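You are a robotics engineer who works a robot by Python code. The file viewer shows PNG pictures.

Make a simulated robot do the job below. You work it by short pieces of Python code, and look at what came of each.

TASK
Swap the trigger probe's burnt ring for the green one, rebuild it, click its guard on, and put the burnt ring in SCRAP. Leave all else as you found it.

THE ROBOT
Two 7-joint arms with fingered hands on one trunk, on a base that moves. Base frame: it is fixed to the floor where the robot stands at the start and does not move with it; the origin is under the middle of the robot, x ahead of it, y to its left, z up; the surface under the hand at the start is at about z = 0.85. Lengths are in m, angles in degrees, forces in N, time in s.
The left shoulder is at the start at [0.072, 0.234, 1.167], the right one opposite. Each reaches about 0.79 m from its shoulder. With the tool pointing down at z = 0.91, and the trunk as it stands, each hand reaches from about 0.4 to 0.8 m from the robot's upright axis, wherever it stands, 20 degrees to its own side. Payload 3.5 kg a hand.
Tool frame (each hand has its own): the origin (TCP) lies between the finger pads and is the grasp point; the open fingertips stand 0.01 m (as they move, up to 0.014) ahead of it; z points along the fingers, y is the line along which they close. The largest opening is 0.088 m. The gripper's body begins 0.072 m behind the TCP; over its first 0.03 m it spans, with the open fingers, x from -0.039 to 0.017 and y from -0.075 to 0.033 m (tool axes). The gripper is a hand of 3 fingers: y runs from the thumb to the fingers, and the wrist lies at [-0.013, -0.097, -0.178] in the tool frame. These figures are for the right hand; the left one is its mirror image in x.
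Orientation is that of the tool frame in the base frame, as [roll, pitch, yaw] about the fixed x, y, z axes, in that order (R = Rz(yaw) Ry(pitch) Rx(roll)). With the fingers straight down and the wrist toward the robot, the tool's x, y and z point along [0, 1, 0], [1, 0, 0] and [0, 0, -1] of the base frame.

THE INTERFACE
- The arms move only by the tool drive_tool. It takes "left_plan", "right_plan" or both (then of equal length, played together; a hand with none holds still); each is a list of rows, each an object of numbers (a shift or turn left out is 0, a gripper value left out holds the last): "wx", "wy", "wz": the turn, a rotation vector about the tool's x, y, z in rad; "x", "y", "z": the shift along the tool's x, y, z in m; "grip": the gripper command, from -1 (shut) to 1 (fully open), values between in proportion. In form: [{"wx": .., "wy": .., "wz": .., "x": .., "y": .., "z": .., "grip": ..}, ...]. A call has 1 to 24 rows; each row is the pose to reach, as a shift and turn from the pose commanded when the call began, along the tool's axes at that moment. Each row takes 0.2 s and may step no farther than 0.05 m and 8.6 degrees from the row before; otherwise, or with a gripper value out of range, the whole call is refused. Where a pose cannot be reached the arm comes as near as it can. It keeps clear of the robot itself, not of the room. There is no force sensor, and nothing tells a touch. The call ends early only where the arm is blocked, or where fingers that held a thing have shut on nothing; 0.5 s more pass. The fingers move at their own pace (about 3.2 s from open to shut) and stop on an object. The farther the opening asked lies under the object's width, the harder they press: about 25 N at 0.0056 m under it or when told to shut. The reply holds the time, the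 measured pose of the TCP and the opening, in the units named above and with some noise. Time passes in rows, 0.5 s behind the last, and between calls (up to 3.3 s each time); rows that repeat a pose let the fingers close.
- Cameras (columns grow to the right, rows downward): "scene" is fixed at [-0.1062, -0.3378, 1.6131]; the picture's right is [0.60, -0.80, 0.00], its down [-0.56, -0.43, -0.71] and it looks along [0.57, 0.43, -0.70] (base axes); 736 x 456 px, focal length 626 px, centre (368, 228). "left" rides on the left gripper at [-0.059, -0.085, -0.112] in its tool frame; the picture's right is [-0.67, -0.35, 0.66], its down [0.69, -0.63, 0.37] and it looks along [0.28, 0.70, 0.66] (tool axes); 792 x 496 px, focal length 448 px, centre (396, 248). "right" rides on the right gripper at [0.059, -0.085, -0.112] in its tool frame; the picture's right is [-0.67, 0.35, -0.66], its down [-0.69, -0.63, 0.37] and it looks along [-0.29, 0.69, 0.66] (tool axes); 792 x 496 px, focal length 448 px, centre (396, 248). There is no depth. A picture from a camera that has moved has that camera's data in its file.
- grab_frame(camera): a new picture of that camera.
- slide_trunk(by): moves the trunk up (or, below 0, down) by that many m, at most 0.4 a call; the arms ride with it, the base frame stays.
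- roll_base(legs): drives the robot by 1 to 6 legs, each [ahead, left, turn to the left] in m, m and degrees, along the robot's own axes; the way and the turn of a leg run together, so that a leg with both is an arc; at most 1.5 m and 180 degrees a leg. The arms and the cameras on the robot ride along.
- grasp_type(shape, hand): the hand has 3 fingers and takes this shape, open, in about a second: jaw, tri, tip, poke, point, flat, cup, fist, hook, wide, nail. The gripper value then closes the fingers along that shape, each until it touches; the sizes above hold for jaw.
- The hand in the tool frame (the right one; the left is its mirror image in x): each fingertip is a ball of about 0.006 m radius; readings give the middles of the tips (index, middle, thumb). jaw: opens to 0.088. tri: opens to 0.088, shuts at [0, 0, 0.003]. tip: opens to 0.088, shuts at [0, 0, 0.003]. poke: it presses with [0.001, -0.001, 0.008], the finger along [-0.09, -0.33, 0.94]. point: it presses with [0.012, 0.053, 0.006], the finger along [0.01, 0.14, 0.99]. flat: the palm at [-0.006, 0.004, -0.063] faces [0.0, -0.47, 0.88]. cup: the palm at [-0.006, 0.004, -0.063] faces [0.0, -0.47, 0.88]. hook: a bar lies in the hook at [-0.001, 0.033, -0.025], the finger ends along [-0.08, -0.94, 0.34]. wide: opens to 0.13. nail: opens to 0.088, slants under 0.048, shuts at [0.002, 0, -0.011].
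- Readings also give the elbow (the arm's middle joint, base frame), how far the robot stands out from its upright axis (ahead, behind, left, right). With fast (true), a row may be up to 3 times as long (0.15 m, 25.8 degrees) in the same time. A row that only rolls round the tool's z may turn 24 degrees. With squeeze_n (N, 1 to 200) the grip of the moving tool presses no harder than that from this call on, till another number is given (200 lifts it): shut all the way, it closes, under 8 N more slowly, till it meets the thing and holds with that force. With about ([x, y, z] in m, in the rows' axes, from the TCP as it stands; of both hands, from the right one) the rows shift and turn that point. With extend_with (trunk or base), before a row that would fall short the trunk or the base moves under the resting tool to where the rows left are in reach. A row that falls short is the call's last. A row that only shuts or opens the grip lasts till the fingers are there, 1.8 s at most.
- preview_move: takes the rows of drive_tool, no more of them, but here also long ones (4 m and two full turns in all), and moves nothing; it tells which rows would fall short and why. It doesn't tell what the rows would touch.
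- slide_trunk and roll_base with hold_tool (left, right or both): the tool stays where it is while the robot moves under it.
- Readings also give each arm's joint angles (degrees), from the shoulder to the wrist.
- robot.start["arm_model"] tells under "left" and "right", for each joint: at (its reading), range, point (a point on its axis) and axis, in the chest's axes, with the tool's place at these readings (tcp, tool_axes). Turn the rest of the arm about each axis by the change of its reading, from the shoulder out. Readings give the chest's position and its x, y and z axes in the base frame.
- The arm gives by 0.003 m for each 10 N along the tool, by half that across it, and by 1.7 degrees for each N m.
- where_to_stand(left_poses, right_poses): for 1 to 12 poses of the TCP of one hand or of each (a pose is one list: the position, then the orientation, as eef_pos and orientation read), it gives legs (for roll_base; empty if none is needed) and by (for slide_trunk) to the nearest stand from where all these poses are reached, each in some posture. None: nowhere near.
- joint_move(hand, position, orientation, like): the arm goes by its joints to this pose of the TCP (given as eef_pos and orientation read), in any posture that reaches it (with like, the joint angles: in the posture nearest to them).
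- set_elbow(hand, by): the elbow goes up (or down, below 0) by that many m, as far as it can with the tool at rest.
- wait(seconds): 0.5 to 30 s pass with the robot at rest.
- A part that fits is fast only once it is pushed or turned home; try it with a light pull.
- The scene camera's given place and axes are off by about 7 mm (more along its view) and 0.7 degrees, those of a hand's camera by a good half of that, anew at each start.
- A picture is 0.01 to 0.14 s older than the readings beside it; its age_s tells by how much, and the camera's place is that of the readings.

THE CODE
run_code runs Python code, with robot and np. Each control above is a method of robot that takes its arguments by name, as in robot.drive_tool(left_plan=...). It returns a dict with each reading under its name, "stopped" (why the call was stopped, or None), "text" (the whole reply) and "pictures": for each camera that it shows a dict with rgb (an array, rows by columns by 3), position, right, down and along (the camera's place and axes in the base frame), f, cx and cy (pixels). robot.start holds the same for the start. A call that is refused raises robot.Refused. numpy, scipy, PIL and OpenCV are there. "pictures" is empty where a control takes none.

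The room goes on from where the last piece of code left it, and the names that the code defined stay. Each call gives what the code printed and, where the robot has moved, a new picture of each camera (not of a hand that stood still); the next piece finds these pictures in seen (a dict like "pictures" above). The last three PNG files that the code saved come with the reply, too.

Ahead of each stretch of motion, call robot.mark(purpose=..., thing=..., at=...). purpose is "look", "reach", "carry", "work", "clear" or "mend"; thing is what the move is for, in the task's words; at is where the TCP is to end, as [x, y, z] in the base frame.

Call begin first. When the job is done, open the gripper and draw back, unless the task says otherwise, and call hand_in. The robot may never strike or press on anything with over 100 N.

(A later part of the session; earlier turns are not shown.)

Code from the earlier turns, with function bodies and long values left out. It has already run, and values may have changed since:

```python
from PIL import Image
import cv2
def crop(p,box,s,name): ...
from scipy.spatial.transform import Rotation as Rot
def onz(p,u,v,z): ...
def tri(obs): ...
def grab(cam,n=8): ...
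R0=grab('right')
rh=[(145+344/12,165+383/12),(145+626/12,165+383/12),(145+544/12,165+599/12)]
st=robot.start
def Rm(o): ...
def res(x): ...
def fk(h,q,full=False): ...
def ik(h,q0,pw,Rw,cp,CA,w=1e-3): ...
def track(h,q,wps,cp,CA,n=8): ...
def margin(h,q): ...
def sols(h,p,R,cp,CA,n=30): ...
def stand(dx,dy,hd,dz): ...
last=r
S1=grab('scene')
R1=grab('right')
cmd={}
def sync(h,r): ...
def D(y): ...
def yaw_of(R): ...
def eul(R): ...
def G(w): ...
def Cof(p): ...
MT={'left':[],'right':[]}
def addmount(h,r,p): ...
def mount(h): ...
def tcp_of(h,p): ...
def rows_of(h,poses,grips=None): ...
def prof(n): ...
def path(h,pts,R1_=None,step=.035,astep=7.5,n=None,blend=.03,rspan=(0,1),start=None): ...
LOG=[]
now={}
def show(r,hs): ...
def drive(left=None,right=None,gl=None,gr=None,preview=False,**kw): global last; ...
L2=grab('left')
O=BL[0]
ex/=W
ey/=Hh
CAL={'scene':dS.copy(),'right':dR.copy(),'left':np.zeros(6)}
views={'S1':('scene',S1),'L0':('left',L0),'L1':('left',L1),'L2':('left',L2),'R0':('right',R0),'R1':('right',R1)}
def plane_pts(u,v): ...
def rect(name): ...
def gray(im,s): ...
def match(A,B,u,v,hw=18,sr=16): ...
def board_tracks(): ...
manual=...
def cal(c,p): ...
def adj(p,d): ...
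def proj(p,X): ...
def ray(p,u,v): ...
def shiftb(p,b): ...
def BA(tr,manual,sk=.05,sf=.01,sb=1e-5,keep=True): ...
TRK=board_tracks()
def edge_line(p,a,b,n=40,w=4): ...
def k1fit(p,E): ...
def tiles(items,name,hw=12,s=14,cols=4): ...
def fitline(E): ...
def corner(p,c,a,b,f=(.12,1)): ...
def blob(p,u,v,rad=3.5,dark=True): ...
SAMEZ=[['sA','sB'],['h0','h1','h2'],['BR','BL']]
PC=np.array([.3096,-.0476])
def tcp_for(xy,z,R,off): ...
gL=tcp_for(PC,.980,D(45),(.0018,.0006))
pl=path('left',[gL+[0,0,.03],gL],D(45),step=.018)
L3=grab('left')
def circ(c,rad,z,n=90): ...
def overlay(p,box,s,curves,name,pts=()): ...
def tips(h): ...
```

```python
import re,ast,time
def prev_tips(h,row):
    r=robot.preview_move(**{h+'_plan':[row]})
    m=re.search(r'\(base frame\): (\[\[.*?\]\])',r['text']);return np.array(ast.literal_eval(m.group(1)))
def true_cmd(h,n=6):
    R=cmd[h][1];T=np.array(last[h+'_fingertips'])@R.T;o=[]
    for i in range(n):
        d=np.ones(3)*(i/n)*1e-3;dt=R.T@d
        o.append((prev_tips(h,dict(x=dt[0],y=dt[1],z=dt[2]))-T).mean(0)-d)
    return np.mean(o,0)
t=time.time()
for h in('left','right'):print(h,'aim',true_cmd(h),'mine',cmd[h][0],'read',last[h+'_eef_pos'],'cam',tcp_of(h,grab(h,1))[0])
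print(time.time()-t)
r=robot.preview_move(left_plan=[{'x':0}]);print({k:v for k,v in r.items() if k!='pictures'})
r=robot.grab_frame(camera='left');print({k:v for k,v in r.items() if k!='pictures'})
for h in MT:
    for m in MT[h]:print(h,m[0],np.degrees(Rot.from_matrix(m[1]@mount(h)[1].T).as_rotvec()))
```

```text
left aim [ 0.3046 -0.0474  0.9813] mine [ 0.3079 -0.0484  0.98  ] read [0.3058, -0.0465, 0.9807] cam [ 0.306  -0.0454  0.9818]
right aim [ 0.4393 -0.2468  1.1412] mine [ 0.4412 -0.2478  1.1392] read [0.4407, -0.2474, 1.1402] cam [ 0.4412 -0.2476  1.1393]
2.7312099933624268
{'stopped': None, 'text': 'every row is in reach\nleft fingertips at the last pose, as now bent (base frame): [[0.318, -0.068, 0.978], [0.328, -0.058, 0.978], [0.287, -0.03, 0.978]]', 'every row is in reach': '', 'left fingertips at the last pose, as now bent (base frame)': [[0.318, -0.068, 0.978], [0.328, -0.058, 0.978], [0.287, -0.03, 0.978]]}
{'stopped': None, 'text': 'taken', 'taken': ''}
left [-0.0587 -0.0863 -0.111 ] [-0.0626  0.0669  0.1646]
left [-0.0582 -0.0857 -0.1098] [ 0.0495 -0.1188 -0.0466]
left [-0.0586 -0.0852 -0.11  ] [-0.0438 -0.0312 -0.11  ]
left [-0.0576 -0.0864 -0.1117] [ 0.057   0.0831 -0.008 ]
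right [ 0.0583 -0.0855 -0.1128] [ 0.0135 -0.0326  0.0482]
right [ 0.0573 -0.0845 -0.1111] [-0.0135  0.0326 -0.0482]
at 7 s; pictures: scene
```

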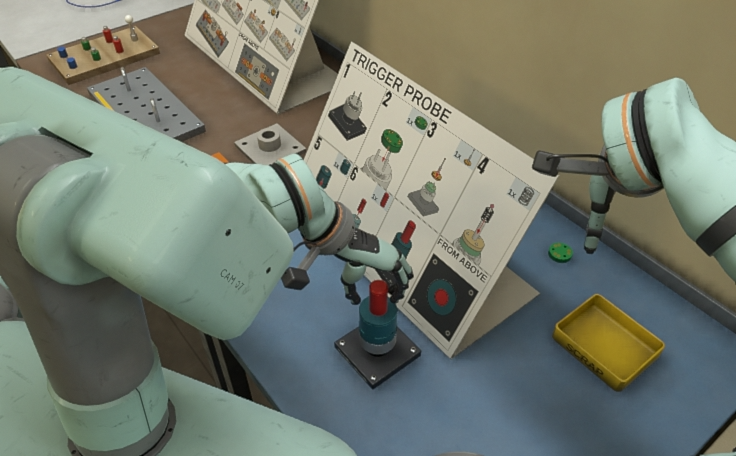

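```python
manual['sA']['L3']=blob(L3,300+836/4,220+323/4,3.5);manual['sB']['L3']=blob(L3,636,344,4)
manual['sA']['L2']=blob(L2,*manual['sA']['L2'],3.2);manual['sB']['L2']=blob(L2,*manual['sB']['L2'],4)
manual['sC']={'S1':(320+179/8,265+617/8),'L3':blob(L3,579,491,4)};SAMEZ[0]=['sA','sB','sC']
manual['BR']['L3']=corner(L3,(495,235),(400,186),(475,280))
TRK=board_tracks()
def BA(tr,manual,sf=.01,sp=.0007,sr=.001,keep=True,quiet=False):
    global VD
    cams=['scene','left','right'];n0=np.cross(ex,ey);names=list(manual)
    allt=tr+[manual[k] for k in names];nb=len(tr)
    X0=np.array([tri([(adj(views[k][1],CAL[views[k][0]]),*uv) for k,uv in t.items()])[0] for t in allt])
    vk=list(views);obs={k:([i for i,t in enumerate(allt) if k in t],np.array([t[k] for t in allt if k in t])) for k in vk}
    nv=len(vk);b0=27+6*nv
    pv=np.concatenate([[1e-6]*6 if views[k][0]=='scene' else [sp]*3+[sr]*3 for k in vk])
    def res(x,rep=False):
        X=x[b0:].reshape(-1,3);o=[]
        for j,k in enumerate(vk):
            idx,uv=obs[k]
            if not idx:continue
            c=cams.index(views[k][0]);p=adj(views[k][1],x[8*c:8*c+8]+np.r_[x[27+6*j:33+6*j],0,0])
            o.append(((proj(p,X[idx])-uv)/.2).ravel())
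            if rep:print(k,len(idx),round(float(np.sqrt(np.mean(o[-1]**2))*.2),2),np.round(Cof(p)@x[27+6*j:30+6*j]*1e3,1),np.round(np.degrees(x[30+6*j:33+6*j]),2))
        Y=X[:nb]-O;o.append((Y@n0-x[24]-x[25]*(Y@ex)-x[26]*(Y@ey))/1e-4)
        o.append(x[:24]/np.r_[.005,.005,.01,[.008]*3,1e-4,sf,.003,.003,.005,[.007]*3,1e-4,sf,.003,.003,.005,[.007]*3,1e-4,sf]);o.append(x[27:b0]/pv)
        for g in SAMEZ:
            z=X[[nb+names.index(k) for k in g],2];o.append((z-z.mean())/1e-4)
        return np.concatenate(o)
    x=np.r_[CAL['scene'],CAL['left'],CAL['right'],np.zeros(3+6*nv),X0.ravel()]
    for it in range(5):
        f=res(x);J=np.stack([(res(x+1e-6*np.eye(1,len(x),i)[0])-f)/1e-6 for i in range(len(x))],1)
        w=np.ones(len(f)) if it<2 else (1+(f/2.5)**2)**-.25
        Hs=(J*w[:,None]).T@(J*w[:,None]);x=x-np.linalg.solve(Hs,J.T@(f*w*w))
    sd=np.sqrt(np.diag(np.linalg.inv(Hs)))
    for i,c in enumerate(cams):
        if keep:CAL[c]=x[8*i:8*i+8]
        print(c,x[8*i:8*i+8],'+-',sd[8*i:8*i+8])
    print('chi2',np.sum(res(x,not quiet)**2))
    X=x[b0:].reshape(-1,3)
    if keep:VD={k:np.r_[x[27+6*j:33+6*j],0,0] for j,k in enumerate(vk)}
    if not quiet:
        for i,k in enumerate(names):print(k,X[nb+i],sd[b0+3*(nb+i):b0+3+3*(nb+i)])
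    return x,dict(zip(names,X[nb:]))
_=BA(TRK,manual,sp=1e-5,sr=1e-5,keep=False,quiet=True)
x,MP=BA(TRK,manual,sp=.001,sr=.002)
```

```text
[495. 235.] -> [495.5851 235.8932] 0.07 0.03
scene [ 0.0106 -0.0046 -0.0225 -0.0101 -0.0016  0.0066 -0.      0.0218] +- [0.001  0.0019 0.0046 0.001  0.001  0.0008 0.0001 0.0047]
left [-0.     -0.0038  0.0004 -0.0003  0.0039 -0.0065 -0.     -0.0176] +- [0.0016 0.0009 0.0017 0.0008 0.0007 0.0005 0.0001 0.0023]
right [ 0.0053  0.0006  0.0057  0.0187 -0.0054  0.0047  0.     -0.0075] +- [0.0016 0.001  0.0017 0.0014 0.002  0.0014 0.0001 0.0027]
chi2 437.6870049043448
scene [ 0.0035 -0.0011  0.0009 -0.0073  0.0042  0.0056  0.      0.0026] +- [0.0023 0.0022 0.006  0.0021 0.003  0.003  0.0001 0.0065]
left [ 0.001  -0.0004 -0.0047  0.0057  0.0025 -0.0067 -0.      0.0027] +- [0.0018 0.0014 0.0024 0.003  0.0028 0.0031 0.0001 0.0039]
right [-0.0011 -0.0017  0.0027  0.0083  0.0007  0.0059 -0.     -0.0007] +- [0.0021 0.0018 0.0026 0.0043 0.0039 0.0033 0.0001 0.0072]
S1 85 0.09 [ 0. -0.  0.] [-0.  0.  0.]
L0 29 0.04 [ 0.5 -0.  -0.4] [-0.06  0.02 -0.06]
L1 47 0.04 [-0.5 -0.1  0.3] [ 0.01 -0.03 -0.01]
L2 9 0.09 [-0.5  0.6  0.1] [0.02 0.04 0.1 ]
R0 6 0.07 [-0.1 -0.1 -0.8] [ 0.01 -0.02 -0.04]
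R1 14 0.05 [0.2 0.3 0.7] [0.03 0.02 0.07]
L3 13 0.07 [ 0.3 -0.6 -0. ] [ 0.05 -0.02 -0.06]
chi2 70.13321009652377
sA [ 0.3356 -0.0904  0.8673] [0.0017 0.0015 0.0036]
sB [ 0.2665 -0.072   0.8673] [0.0014 0.0014 0.0036]
h0 [ 0.6335 -0.1642  0.8636] [0.0046 0.0025 0.0051]
h1 [ 0.6505 -0.1772  0.8636] [0.0049 0.0025 0.0051]
h2 [ 0.6308 -0.1854  0.8636] [0.0046 0.0025 0.0051]
foot [ 0.5437 -0.1862  0.8557] [0.0033 0.0023 0.0043]
BR [ 0.3594 -0.1374  0.8574] [0.0018 0.0017 0.0036]
BL [0.4663 0.2652 0.8574] [0.0023 0.0023 0.0036]
TL [0.6113 0.2278 1.1149] [0.0031 0.0023 0.0031]
sC [ 0.2849 -0.0033  0.8673] [0.0014 0.0013 0.0036]
at 7 s; pictures: none, as the robot has not moved
```

```python
x,MP=BA(TRK,manual,sf=1e-4,sp=.0006,sr=.0012,quiet=True);print((MP['sA']+MP['sC'])/2)
PC=np.array([.3101,-.0472])
def rebase(h,p=None):
    if p is None:p=(now[h][0]+np.array(last[h+'_eef_pos']))/2
    cmd[h]=(np.array(p,float),cmd[h][1])
rebase('left',[.3061,-.0462,.9813])
gL=tcp_for(PC,.980,D(45),(.0018,.0006))
robot.mark(purpose='reach',thing='guard',at=list(gL))
r=drive(left=[(gL,D(45))]*2,gl=[G(.03),-1])
L4=grab('left');views['L4']=('left',L4)
```

```text
scene [ 0.0036 -0.0013  0.0028 -0.0074  0.0043  0.0051  0.      0.    ] +- [0.002  0.002  0.0029 0.0017 0.0026 0.0026 0.0001 0.0001]
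left [ 0.0008 -0.0004 -0.0038  0.006   0.0026 -0.0072 -0.      0.    ] +- [0.0017 0.0012 0.002  0.0026 0.0022 0.0025 0.0001 0.0001]
right [-0.0008 -0.0018  0.0027  0.0094  0.0015  0.0058 -0.     -0.    ] +- [0.0019 0.0015 0.0021 0.0038 0.0026 0.0028 0.0001 0.0001]
chi2 79.19933640265852
[ 0.3107 -0.0469  0.8669]
t 8.3 stopped: None
  left [ 0.3068 -0.0502  0.9814] [179.87  -0.07  44.97] w 0.0171 err mm [-1.6 -2.1  1.4] deg [-0.04 -0.14 -0.03] 
    q [72.4, 32.3, -53.1, 120.5, 86.5, -94.6, 62.5] tips [[-0.0044, 0.0127, 0.0032], [0.01, 0.0162, 0.0029], [-0.0008, -0.0123, 0.0023]]
at 8 s; pictures: scene, left
```

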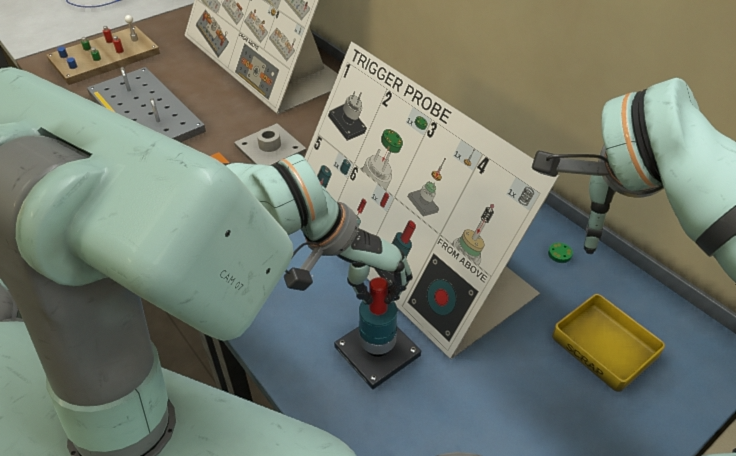

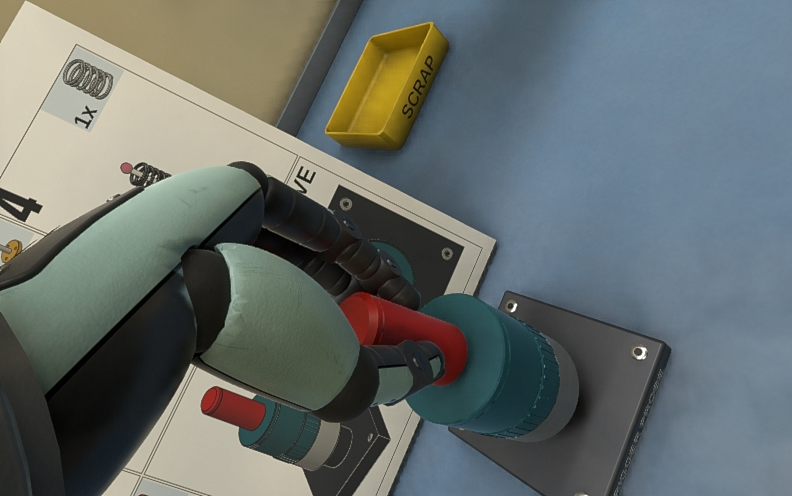

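```python
print(last['left_eef_pos'],last['left_orientation'])
def addscrews(k,which):
    c,p=views[k];q=cal(c,p)
    for n in which:
        uv=proj(q,MP[n]);d=(MP[n]-q['position'])@q['along'];rad=.0017*p['f']/d
        g=cv2.cvtColor(p['rgb'],cv2.COLOR_RGB2GRAY).astype(np.float32);dog=cv2.GaussianBlur(g,(0,0),rad*.55)-cv2.GaussianBlur(g,(0,0),rad*1.1)
        u,v=int(uv[0]),int(uv[1]);w=dog[v-4:v+5,u-4:u+5];j,i=np.unravel_index(w.argmin(),w.shape)
        manual[n][k]=blob(p,u-4+i+.5,v-4+j+.5,rad);print(k,n,uv,manual[n][k])
addscrews('L4',['sA','sB'])
t=time.time();TRK=board_tracks();x,MP=BA(TRK,manual,sf=1e-4,sp=.0007,sr=.0012);print(time.time()-t)
def vtcp(k):
    c,p=views[k];return tcp_of(c,adj(p,VD[k]))
def vcam(k):
    c,p=views[k];return adj(p,CAL[c]+VD[k])
for k in['L2','L3','L4']:print(k,vtcp(k)[0],eul(vtcp(k)[1]))
```

```text
[0.3075, -0.0496, 0.9808] [179.9, -0.1, 45.0]
L4 sA [508.1758 307.8638] [510.3576 306.0978]
L4 sB [635.3175 353.8884] [638.3172 351.9251]
scene [ 0.0035 -0.0015  0.0018 -0.0079  0.0041  0.005   0.      0.    ] +- [0.002  0.002  0.003  0.0016 0.0027 0.0026 0.0001 0.0001]
left [ 0.0009  0.     -0.0039  0.0058  0.0025 -0.0077 -0.      0.    ] +- [0.0017 0.0012 0.002  0.0026 0.0021 0.0026 0.0001 0.0001]
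right [-0.0008 -0.0017  0.0026  0.0088  0.0012  0.0055 -0.     -0.    ] +- [0.0019 0.0016 0.0022 0.0038 0.0026 0.0029 0.0001 0.0001]
S1 88 0.1 [ 0. -0.  0.] [-0.  0.  0.]
L0 38 0.04 [ 0.4 -0.  -0.4] [-0.02  0.01 -0.06]
L1 50 0.04 [-0.4 -0.1  0.3] [ 0.   -0.01  0.02]
L2 9 0.11 [-0.7  0.4  0.1] [0.02 0.05 0.09]
R0 6 0.09 [-0.2 -0.2 -0.7] [ 0.   -0.01 -0.02]
R1 14 0.05 [0.2 0.3 0.7] [0.01 0.02 0.03]
L3 13 0.05 [ 0.  -0.9  0. ] [ 0.05  0.   -0.07]
L4 9 0.06 [ 0.6  0.5 -0. ] [-0.05 -0.04  0.  ]
chi2 83.29474992002943
sA [ 0.3357 -0.0906  0.8665] [0.0013 0.0012 0.0032]
sB [ 0.2665 -0.0722  0.8664] [0.001  0.0011 0.0032]
h0 [ 0.6352 -0.1643  0.862 ] [0.0038 0.0021 0.0043]
h1 [ 0.6523 -0.1774  0.8619] [0.004  0.0022 0.0043]
h2 [ 0.6326 -0.1856  0.8619] [0.0038 0.0021 0.0043]
foot [ 0.5448 -0.1865  0.8545] [0.0026 0.0019 0.0036]
BR [ 0.3596 -0.1377  0.8566] [0.0014 0.0014 0.0032]
BL [0.4664 0.2658 0.8566] [0.0017 0.0016 0.0032]
TL [0.6118 0.2286 1.1146] [0.0024 0.0019 0.0028]
sC [ 0.2849 -0.0033  0.8664] [0.001  0.001  0.0032]
1.6446917057037354
L2 [ 0.3133 -0.0472  1.0354] [179.81  -0.1   45.03]
L3 [ 0.3061 -0.0463  0.9816] [179.91  -0.12  45.02]
L4 [ 0.3075 -0.0495  0.9814] [179.88  -0.12  45.01]
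at 8 s; pictures: none, as the robot has not moved
```

```python
def show(r,hs):
    print('t',r['clock'],'stopped:',r['stopped'])
    for h in hs:
        p=robot.grab_frame(camera=h)['pictures'][h]
        addmount(h,r,p);t,R=np.array(r[h+'_eef_pos']),Rm(r[h+'_orientation']);now[h]=(t,R)
        print(' ',h,t,r[h+'_orientation'],'w',r[h+'_gripper_width'],'err mm',np.round((t-cmd[h][0])*1e3,1),'deg',np.round(np.degrees(Rot.from_matrix(R@cmd[h][1].T).as_rotvec()),2),'\n    q',r[h+'_joint angles'],'tips',r[h+'_fingertips'],r.get(h+" joints allow a turn about the tool's z of"))
    std=set(st.keys())|{h+" joints allow a turn about the tool's z of" for h in('left','right')}
    for k in r:
        if k not in std:print('   *',k,r[k])
GUARD_ON=(np.array(last['left_eef_pos']),np.array(last['left_fingertips']),cmd['left'][0].copy())
p0=cmd['left'][0]
robot.mark(purpose='work',thing='guard',at=list(p0+[0,0,.062]))
r=drive(left=[(p0+[0,0,z],D(45)) for z in(.002,.005,.009,.014,.021,.032,.046,.057,.062)])
L5=grab('left');views['L5']=('left',L5);S5=grab('scene')
crop(L5,(300,230,700,496),3,'a.png');crop(S5,(320,210,440,390),6,'b.png')
```

```text
t 10.6 stopped: None
  left [ 0.3071 -0.0489  1.0426] [179.9, -0.1, 45.0] w 0.0163 err mm [-1.3 -0.9  0.6] deg [ 0.   -0.14 -0.  ] 
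    q [81.8, 34.6, -50.3, 119.8, 97.2, -97.1, 66.1] tips [[-0.0063, 0.0137, 0.003], [0.0102, 0.0173, 0.0027], [-0.0006, -0.0121, 0.0017]] [100.0, -110.0]
at 11 s; pictures: scene, left, a.png, b.png
```

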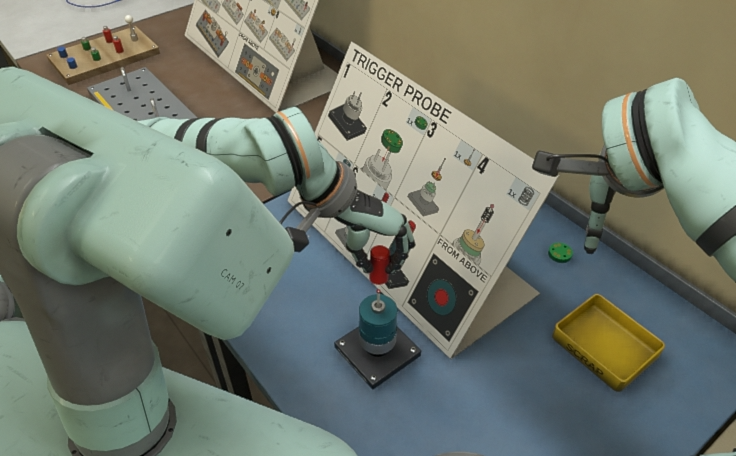

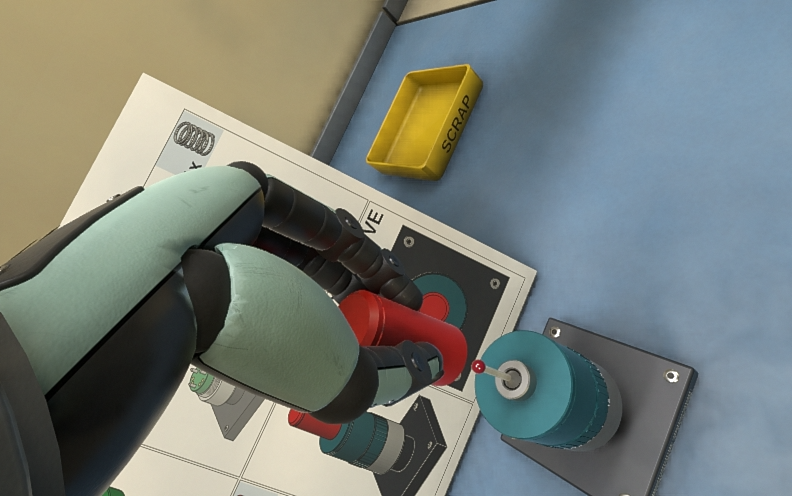

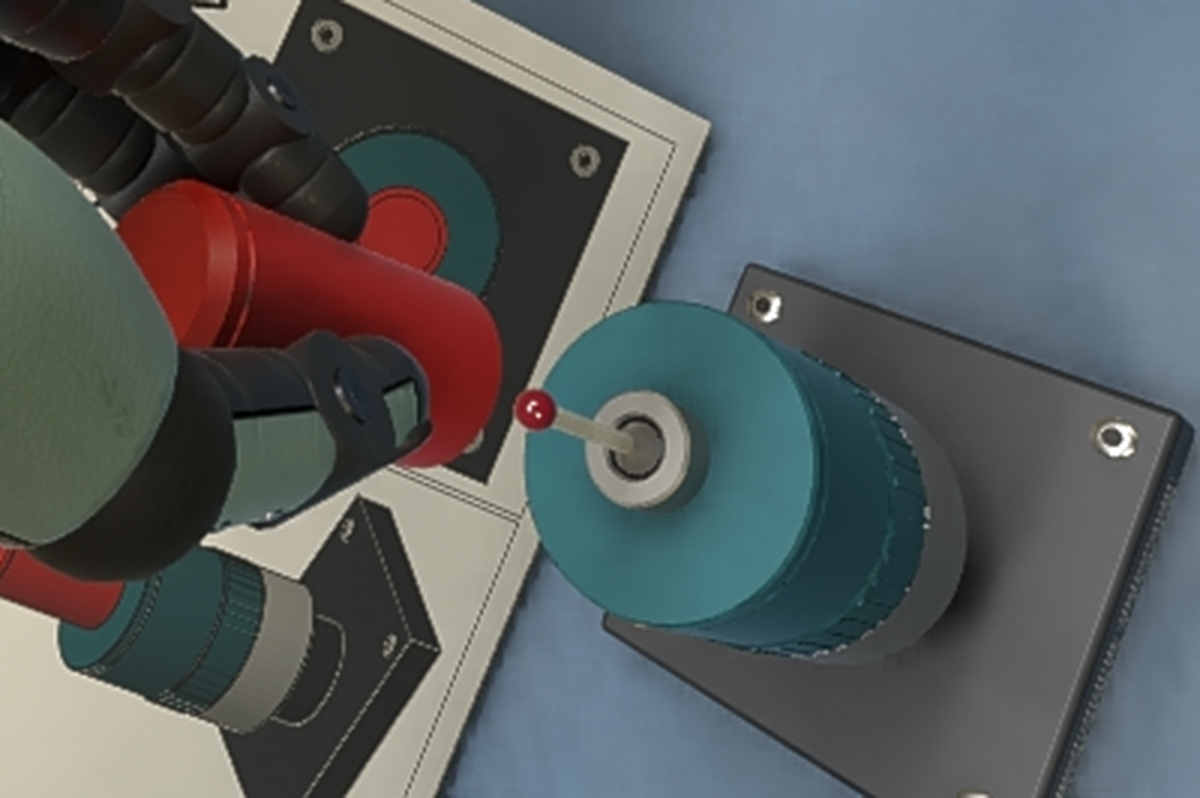

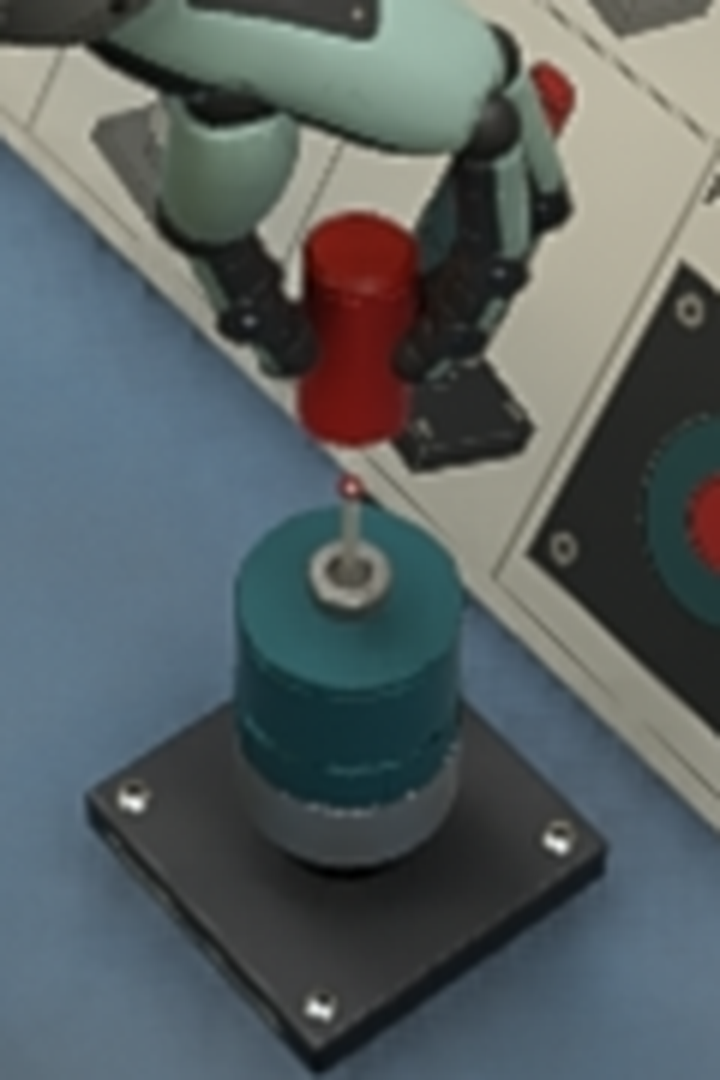

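```python
addscrews('L5',['sA','sB']);manual['BR']['L5']=corner(L5,(537,271),(440,220),(520,318))
manual['ball']={'S1':(320+349/6,210+486/6),'L5':(300+536/3,230+409/3)}
manual['boss']={'S1':(320+349/6,210+570.5/6),'L5':(300+637/3,230+447/3)}
TRK=board_tracks();x,MP=BA(TRK,manual,sf=1e-4,sp=.0006,sr=.0012,quiet=True);print(MP['ball'],MP['boss'],(MP['sA']+MP['sC'])/2)
PC=((MP['sA']+MP['sC'])/2)[:2]
a=MP['sA']-MP['sB'];a[2]=0;a/=np.linalg.norm(a);b=np.cross([0,0,1],a);TA,TB=a,b;print(a)
def sq(hw,z):
    c=np.r_[PC,z];K=[c+hw*(i*a+j*b) for i,j in[(1,1),(1,-1),(-1,-1),(-1,1),(1,1)]];return np.vstack([np.linspace(K[i],K[i+1],40) for i in range(4)])
overlay(vcam('L3'),(320,260,700,496),4,[circ(PC,.0112,.997),circ(PC,.0112,.953),circ(PC,.0245,.952),circ(PC,.025,.905),sq(.0445,.865),sq(.0445,.854)],'a.png')
overlay(vcam('L5'),(450,300,710,496),6,[circ(PC,.008,.959),circ(PC,.008,.953),circ(PC,.0245,.952),circ(PC,.025,.905),circ(PC,.0245,.885),sq(.0445,.865),sq(.0445,.854)],'b.png')
overlay(cal('scene',S5),(325,280,430,395),10,[circ(PC,.0245,.952),circ(PC,.025,.905),circ(PC,.0245,.885),sq(.0445,.865),sq(.0445,.854)],'c.png')
```

```text
L5 sA [555.3137 332.9673] [554.1508 331.8684]
L5 sB [672.2546 377.2706] [670.8168 375.7819]
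[537. 271.] -> [537.3081 271.1004] 0.06 0.05
scene [ 0.0031 -0.0017  0.0015 -0.0085  0.0048  0.0041  0.      0.    ] +- [0.0018 0.002  0.0028 0.0015 0.0025 0.0024 0.0001 0.0001]
left [ 0.0009  0.0001 -0.0035  0.0055  0.0038 -0.0085 -0.     -0.    ] +- [0.0016 0.0011 0.0019 0.0024 0.0019 0.0023 0.0001 0.0001]
right [-0.0007 -0.002   0.0029  0.0082  0.0017  0.0044 -0.     -0.    ] +- [0.0019 0.0015 0.0021 0.0037 0.0024 0.0027 0.0001 0.0001]
chi2 103.46951940975435
[ 0.3097 -0.0469  0.9889] [ 0.3098 -0.047   0.9592] [ 0.3106 -0.0472  0.8658]
[ 0.9667 -0.2561  0.    ]
at 11 s; pictures: a.png, b.png, c.png
```

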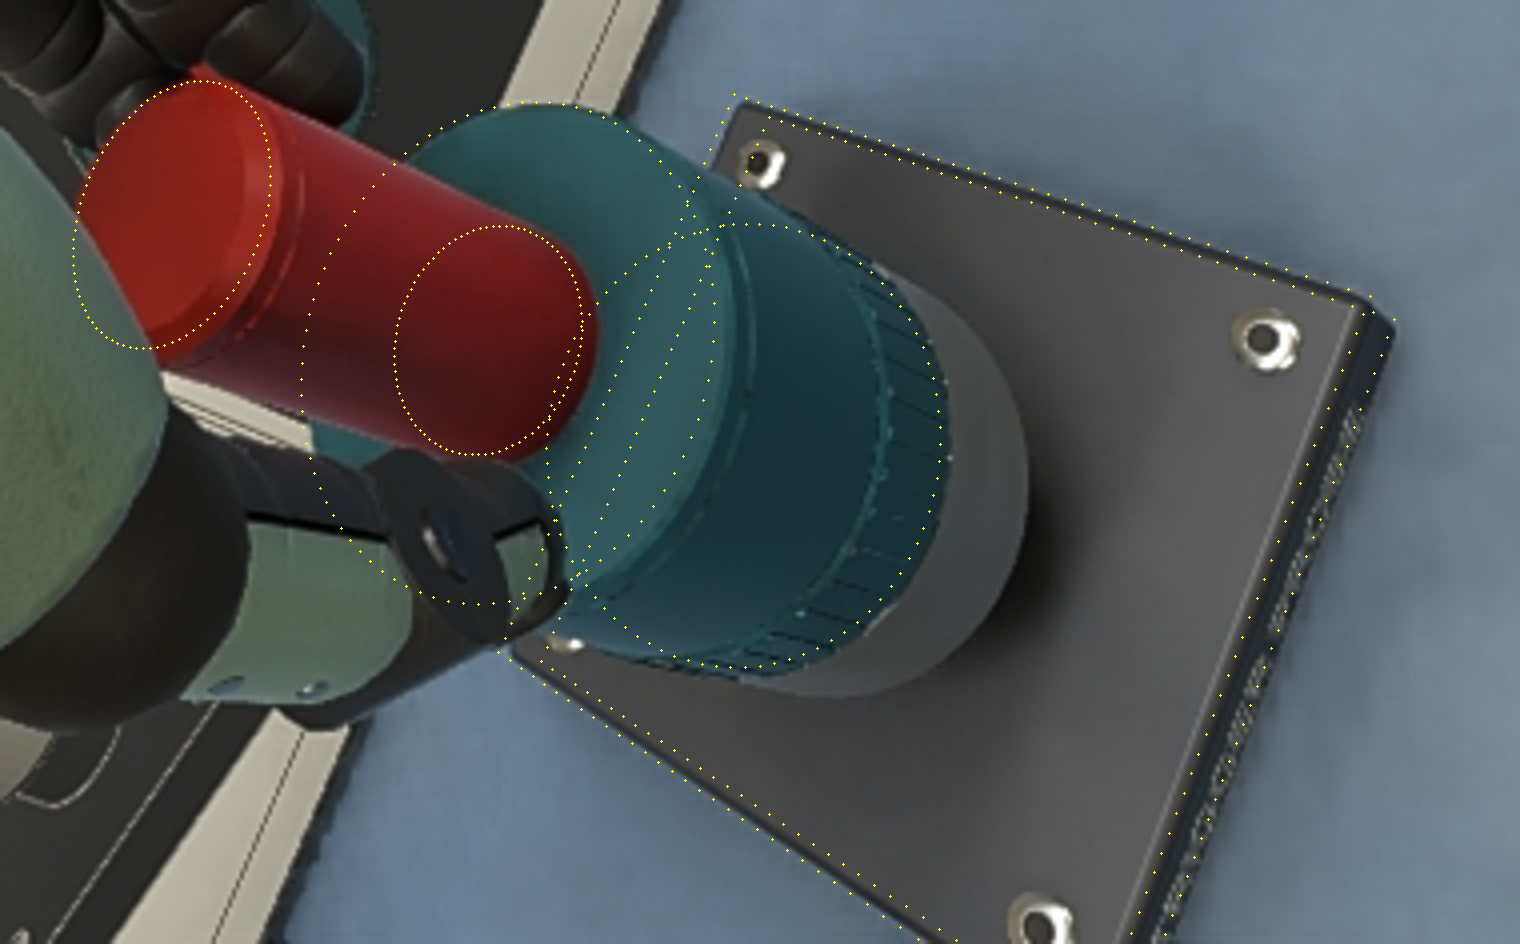

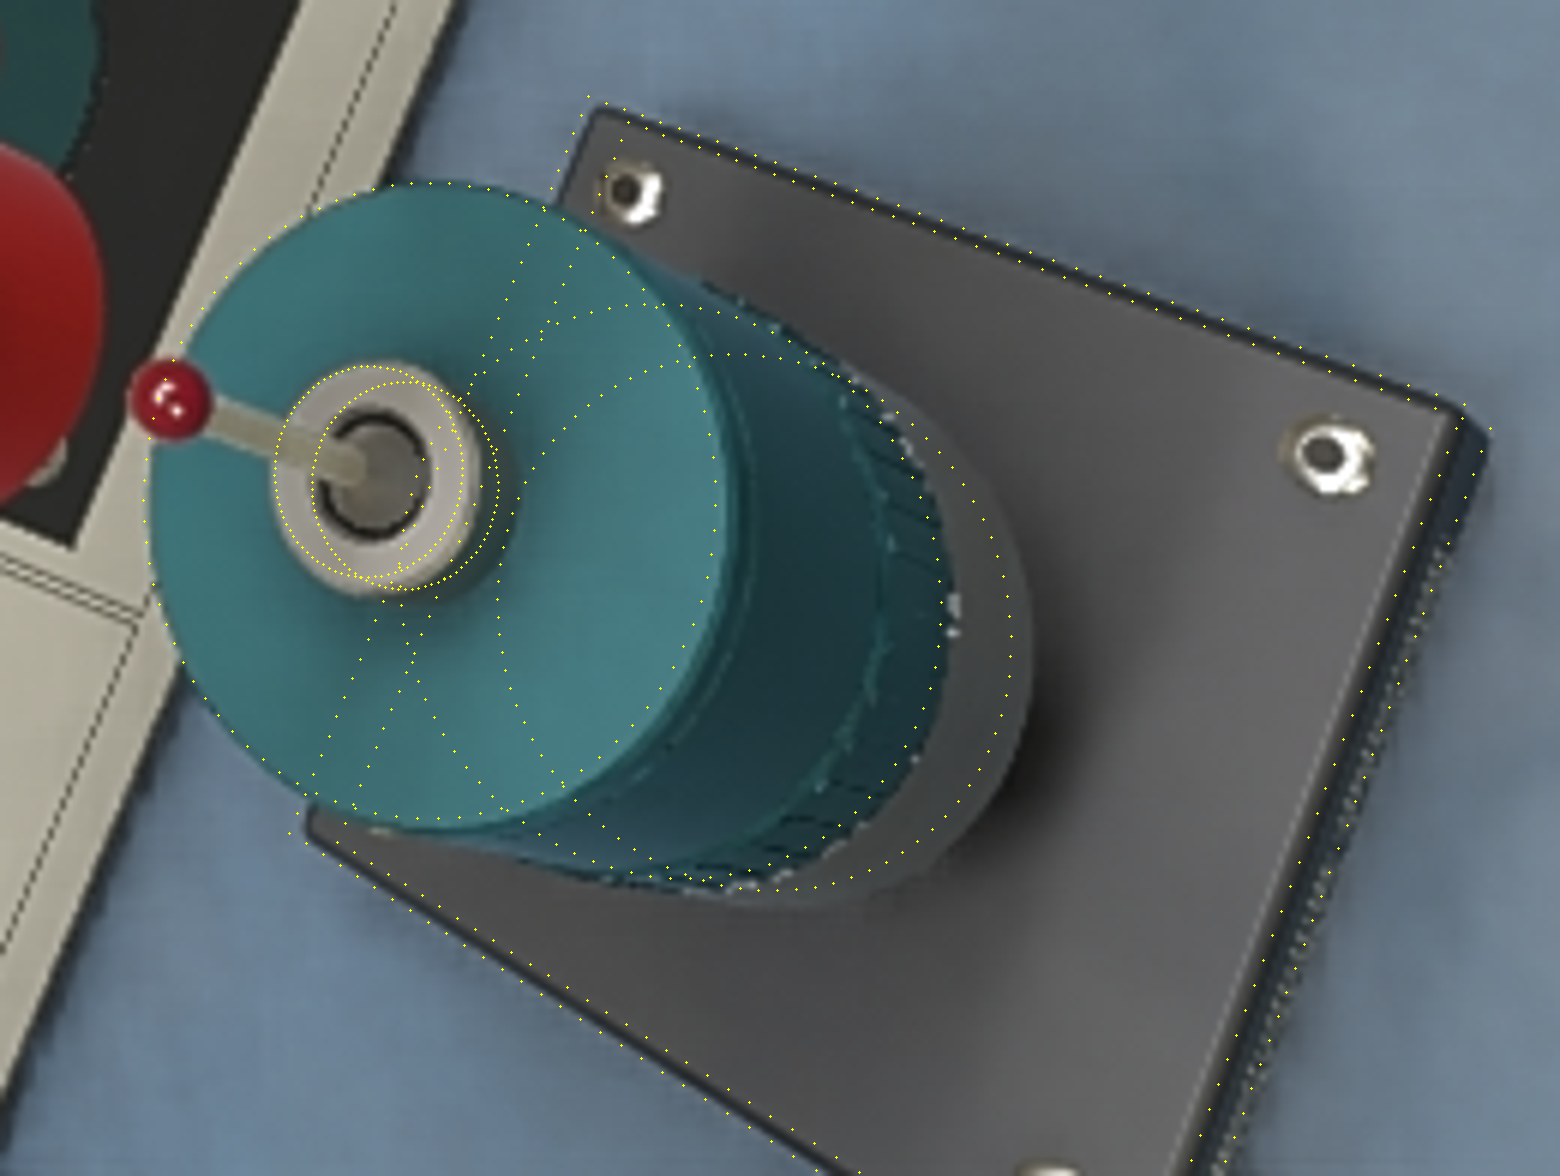

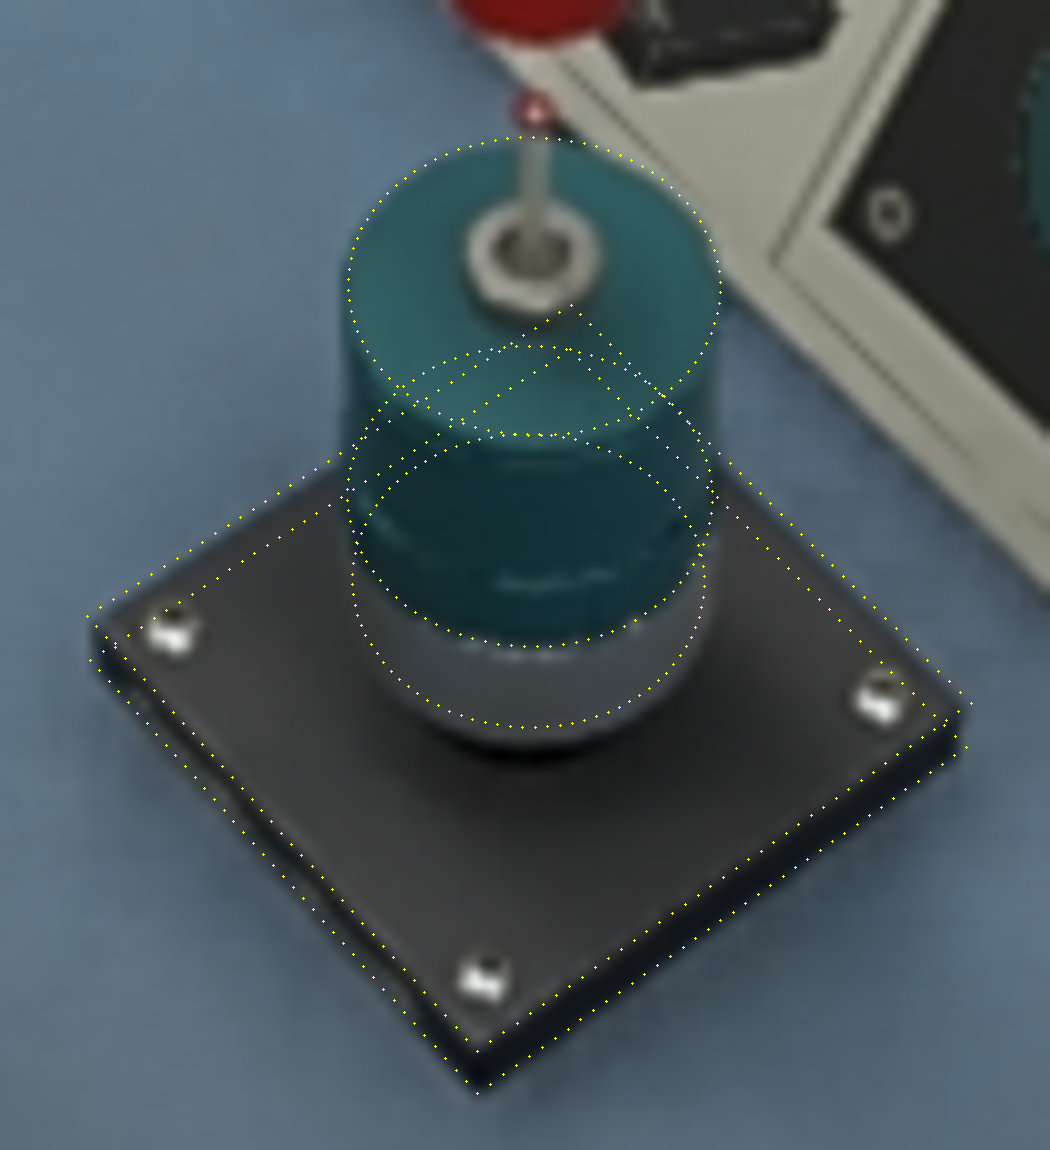

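```python
PC=np.array([.3099,-.0471]);ZT=.853
GP=np.array([.315,.115,.8818])
robot.mark(purpose='carry',thing='guard',at=list(GP))
pl=path('left',[[.312,.06,1.04],GP+[0,0,.06],GP+[0,0,.006]],D(45),blend=.05)+[(GP+[0,0,.002],D(45)),(GP,D(45))]
_=drive(left=pl,preview=True)
r=drive(left=pl)
L6=grab('left');views['L6']=('left',L6);S6=grab('scene')
crop(L6,(300,230,600,450),4,'a.png');crop(S6,(240,200,360,320),8,'b.png')
```

```text
every row is in reach
left fingertips at the last pose, as now bent (base frame): [[0.319, 0.1, 0.879], [0.333, 0.109, 0.879], [0.306, 0.122, 0.88]]
t 13.4 stopped: None
  left [0.3139 0.1158 0.8819] [179.9, -0.1, 45.0] w 0.0168 err mm [-1.1  0.8  0.1] deg [ 0.   -0.14 -0.  ] 
    q [42.4, 48.3, -37.6, 118.3, 84.7, -81.1, 24.1] tips [[-0.0054, 0.0106, 0.0027], [0.0102, 0.0173, 0.0027], [0.0003, -0.0132, 0.0011]] [260.0, -80.0]
at 13 s; pictures: scene, left, a.png, b.png
```

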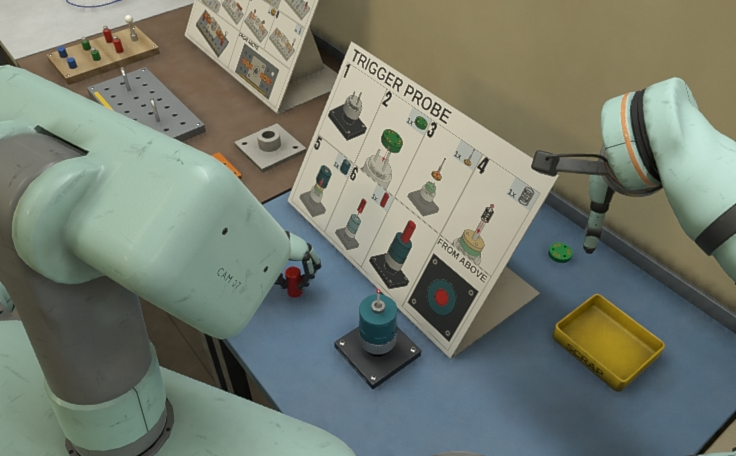

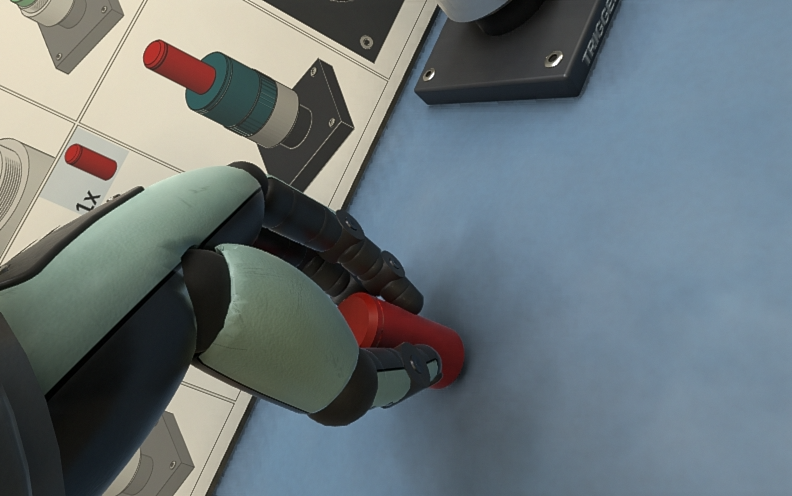

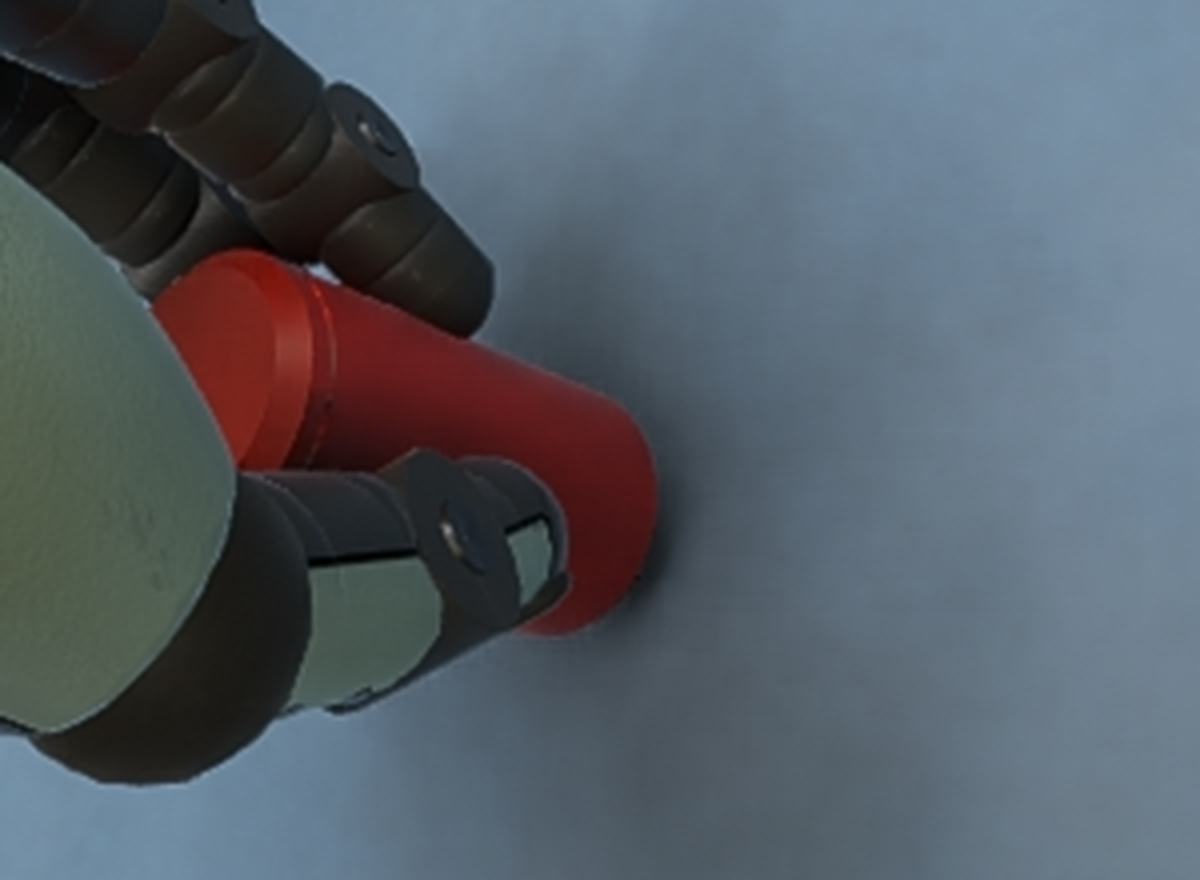

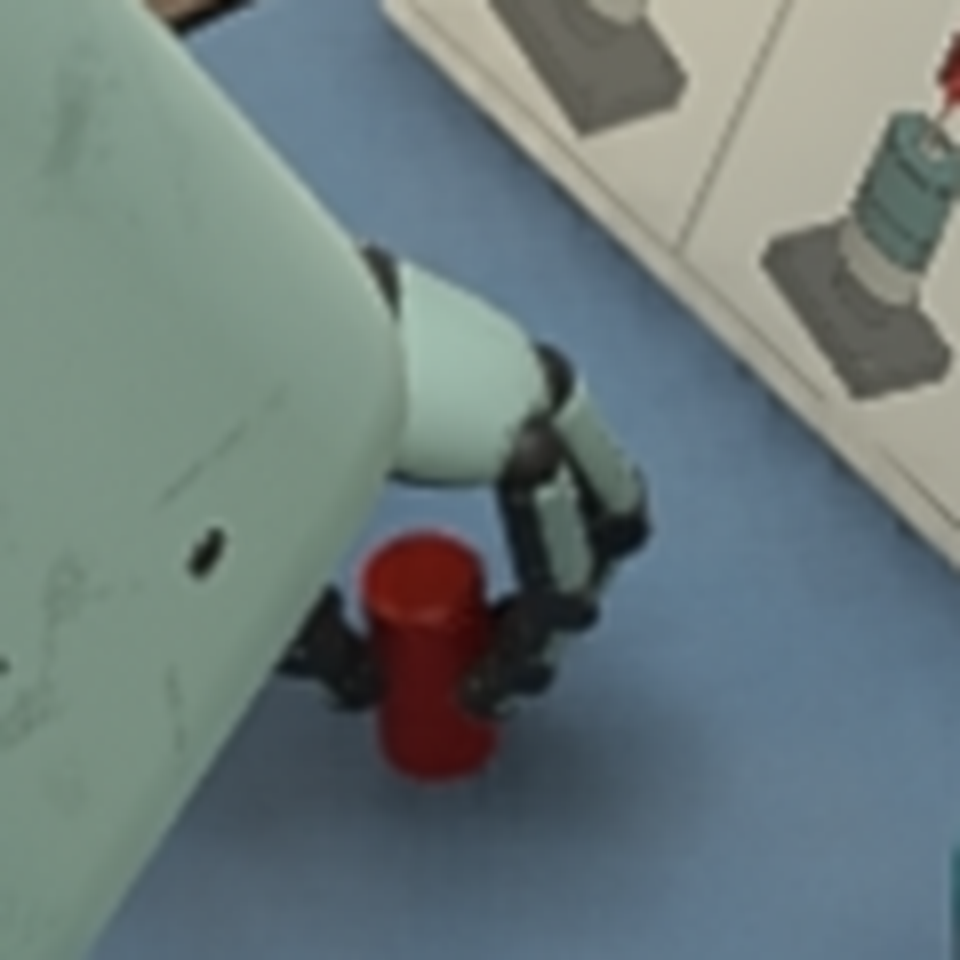

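```python
addscrews('L6',['sC'])
TRK=board_tracks();x,MP=BA(TRK,manual,sf=1e-4,sp=.0006,sr=.0012,quiet=True);print(MP['ball'],MP['boss'],(MP['sA']+MP['sC'])/2)
PC=MP['boss'][:2].copy()
gt=tri([(cal('scene',S6),240+424/8,200+572/8),(vcam('L6'),300+207/4,230+380/4)]);print(gt)
g=gt[0]
overlay(vcam('L6'),(400,0,640,130),6,[sq(.0435,.864),sq(.0435,.853)],'a.png')
overlay(vcam('L6'),(300,260,500,420),6,[circ(g,.0118,g[2]-.003),circ(g,.0118,.853)],'b.png')
overlay(cal('scene',S6),(270,255,320,305),16,[circ(g,.0118,g[2]-.003),circ(g,.0118,.853)],'c.png')
```

```text
L6 sC [551.878   56.7988] [553.0156  57.6272]
scene [ 0.0036 -0.0019  0.001  -0.0088  0.0043  0.0036  0.      0.    ] +- [0.0017 0.0019 0.0024 0.0014 0.0022 0.0022 0.0001 0.0001]
left [ 0.0009  0.0002 -0.0032  0.0053  0.0037 -0.0091 -0.     -0.    ] +- [0.0016 0.0011 0.0018 0.0021 0.0018 0.002  0.0001 0.0001]
right [-0.0006 -0.0021  0.0034  0.0084  0.0015  0.0039 -0.     -0.    ] +- [0.0018 0.0014 0.0019 0.0036 0.0023 0.0025 0.0001 0.0001]
chi2 106.45843949749657
[ 0.3099 -0.0469  0.9885] [ 0.3101 -0.047   0.9587] [ 0.3108 -0.0472  0.8651]
(array([0.3213, 0.1183, 0.9001]), [array([-0. ,  0.3]), array([-1.3,  0.3])])
at 13 s; pictures: a.png, b.png, c.png
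```

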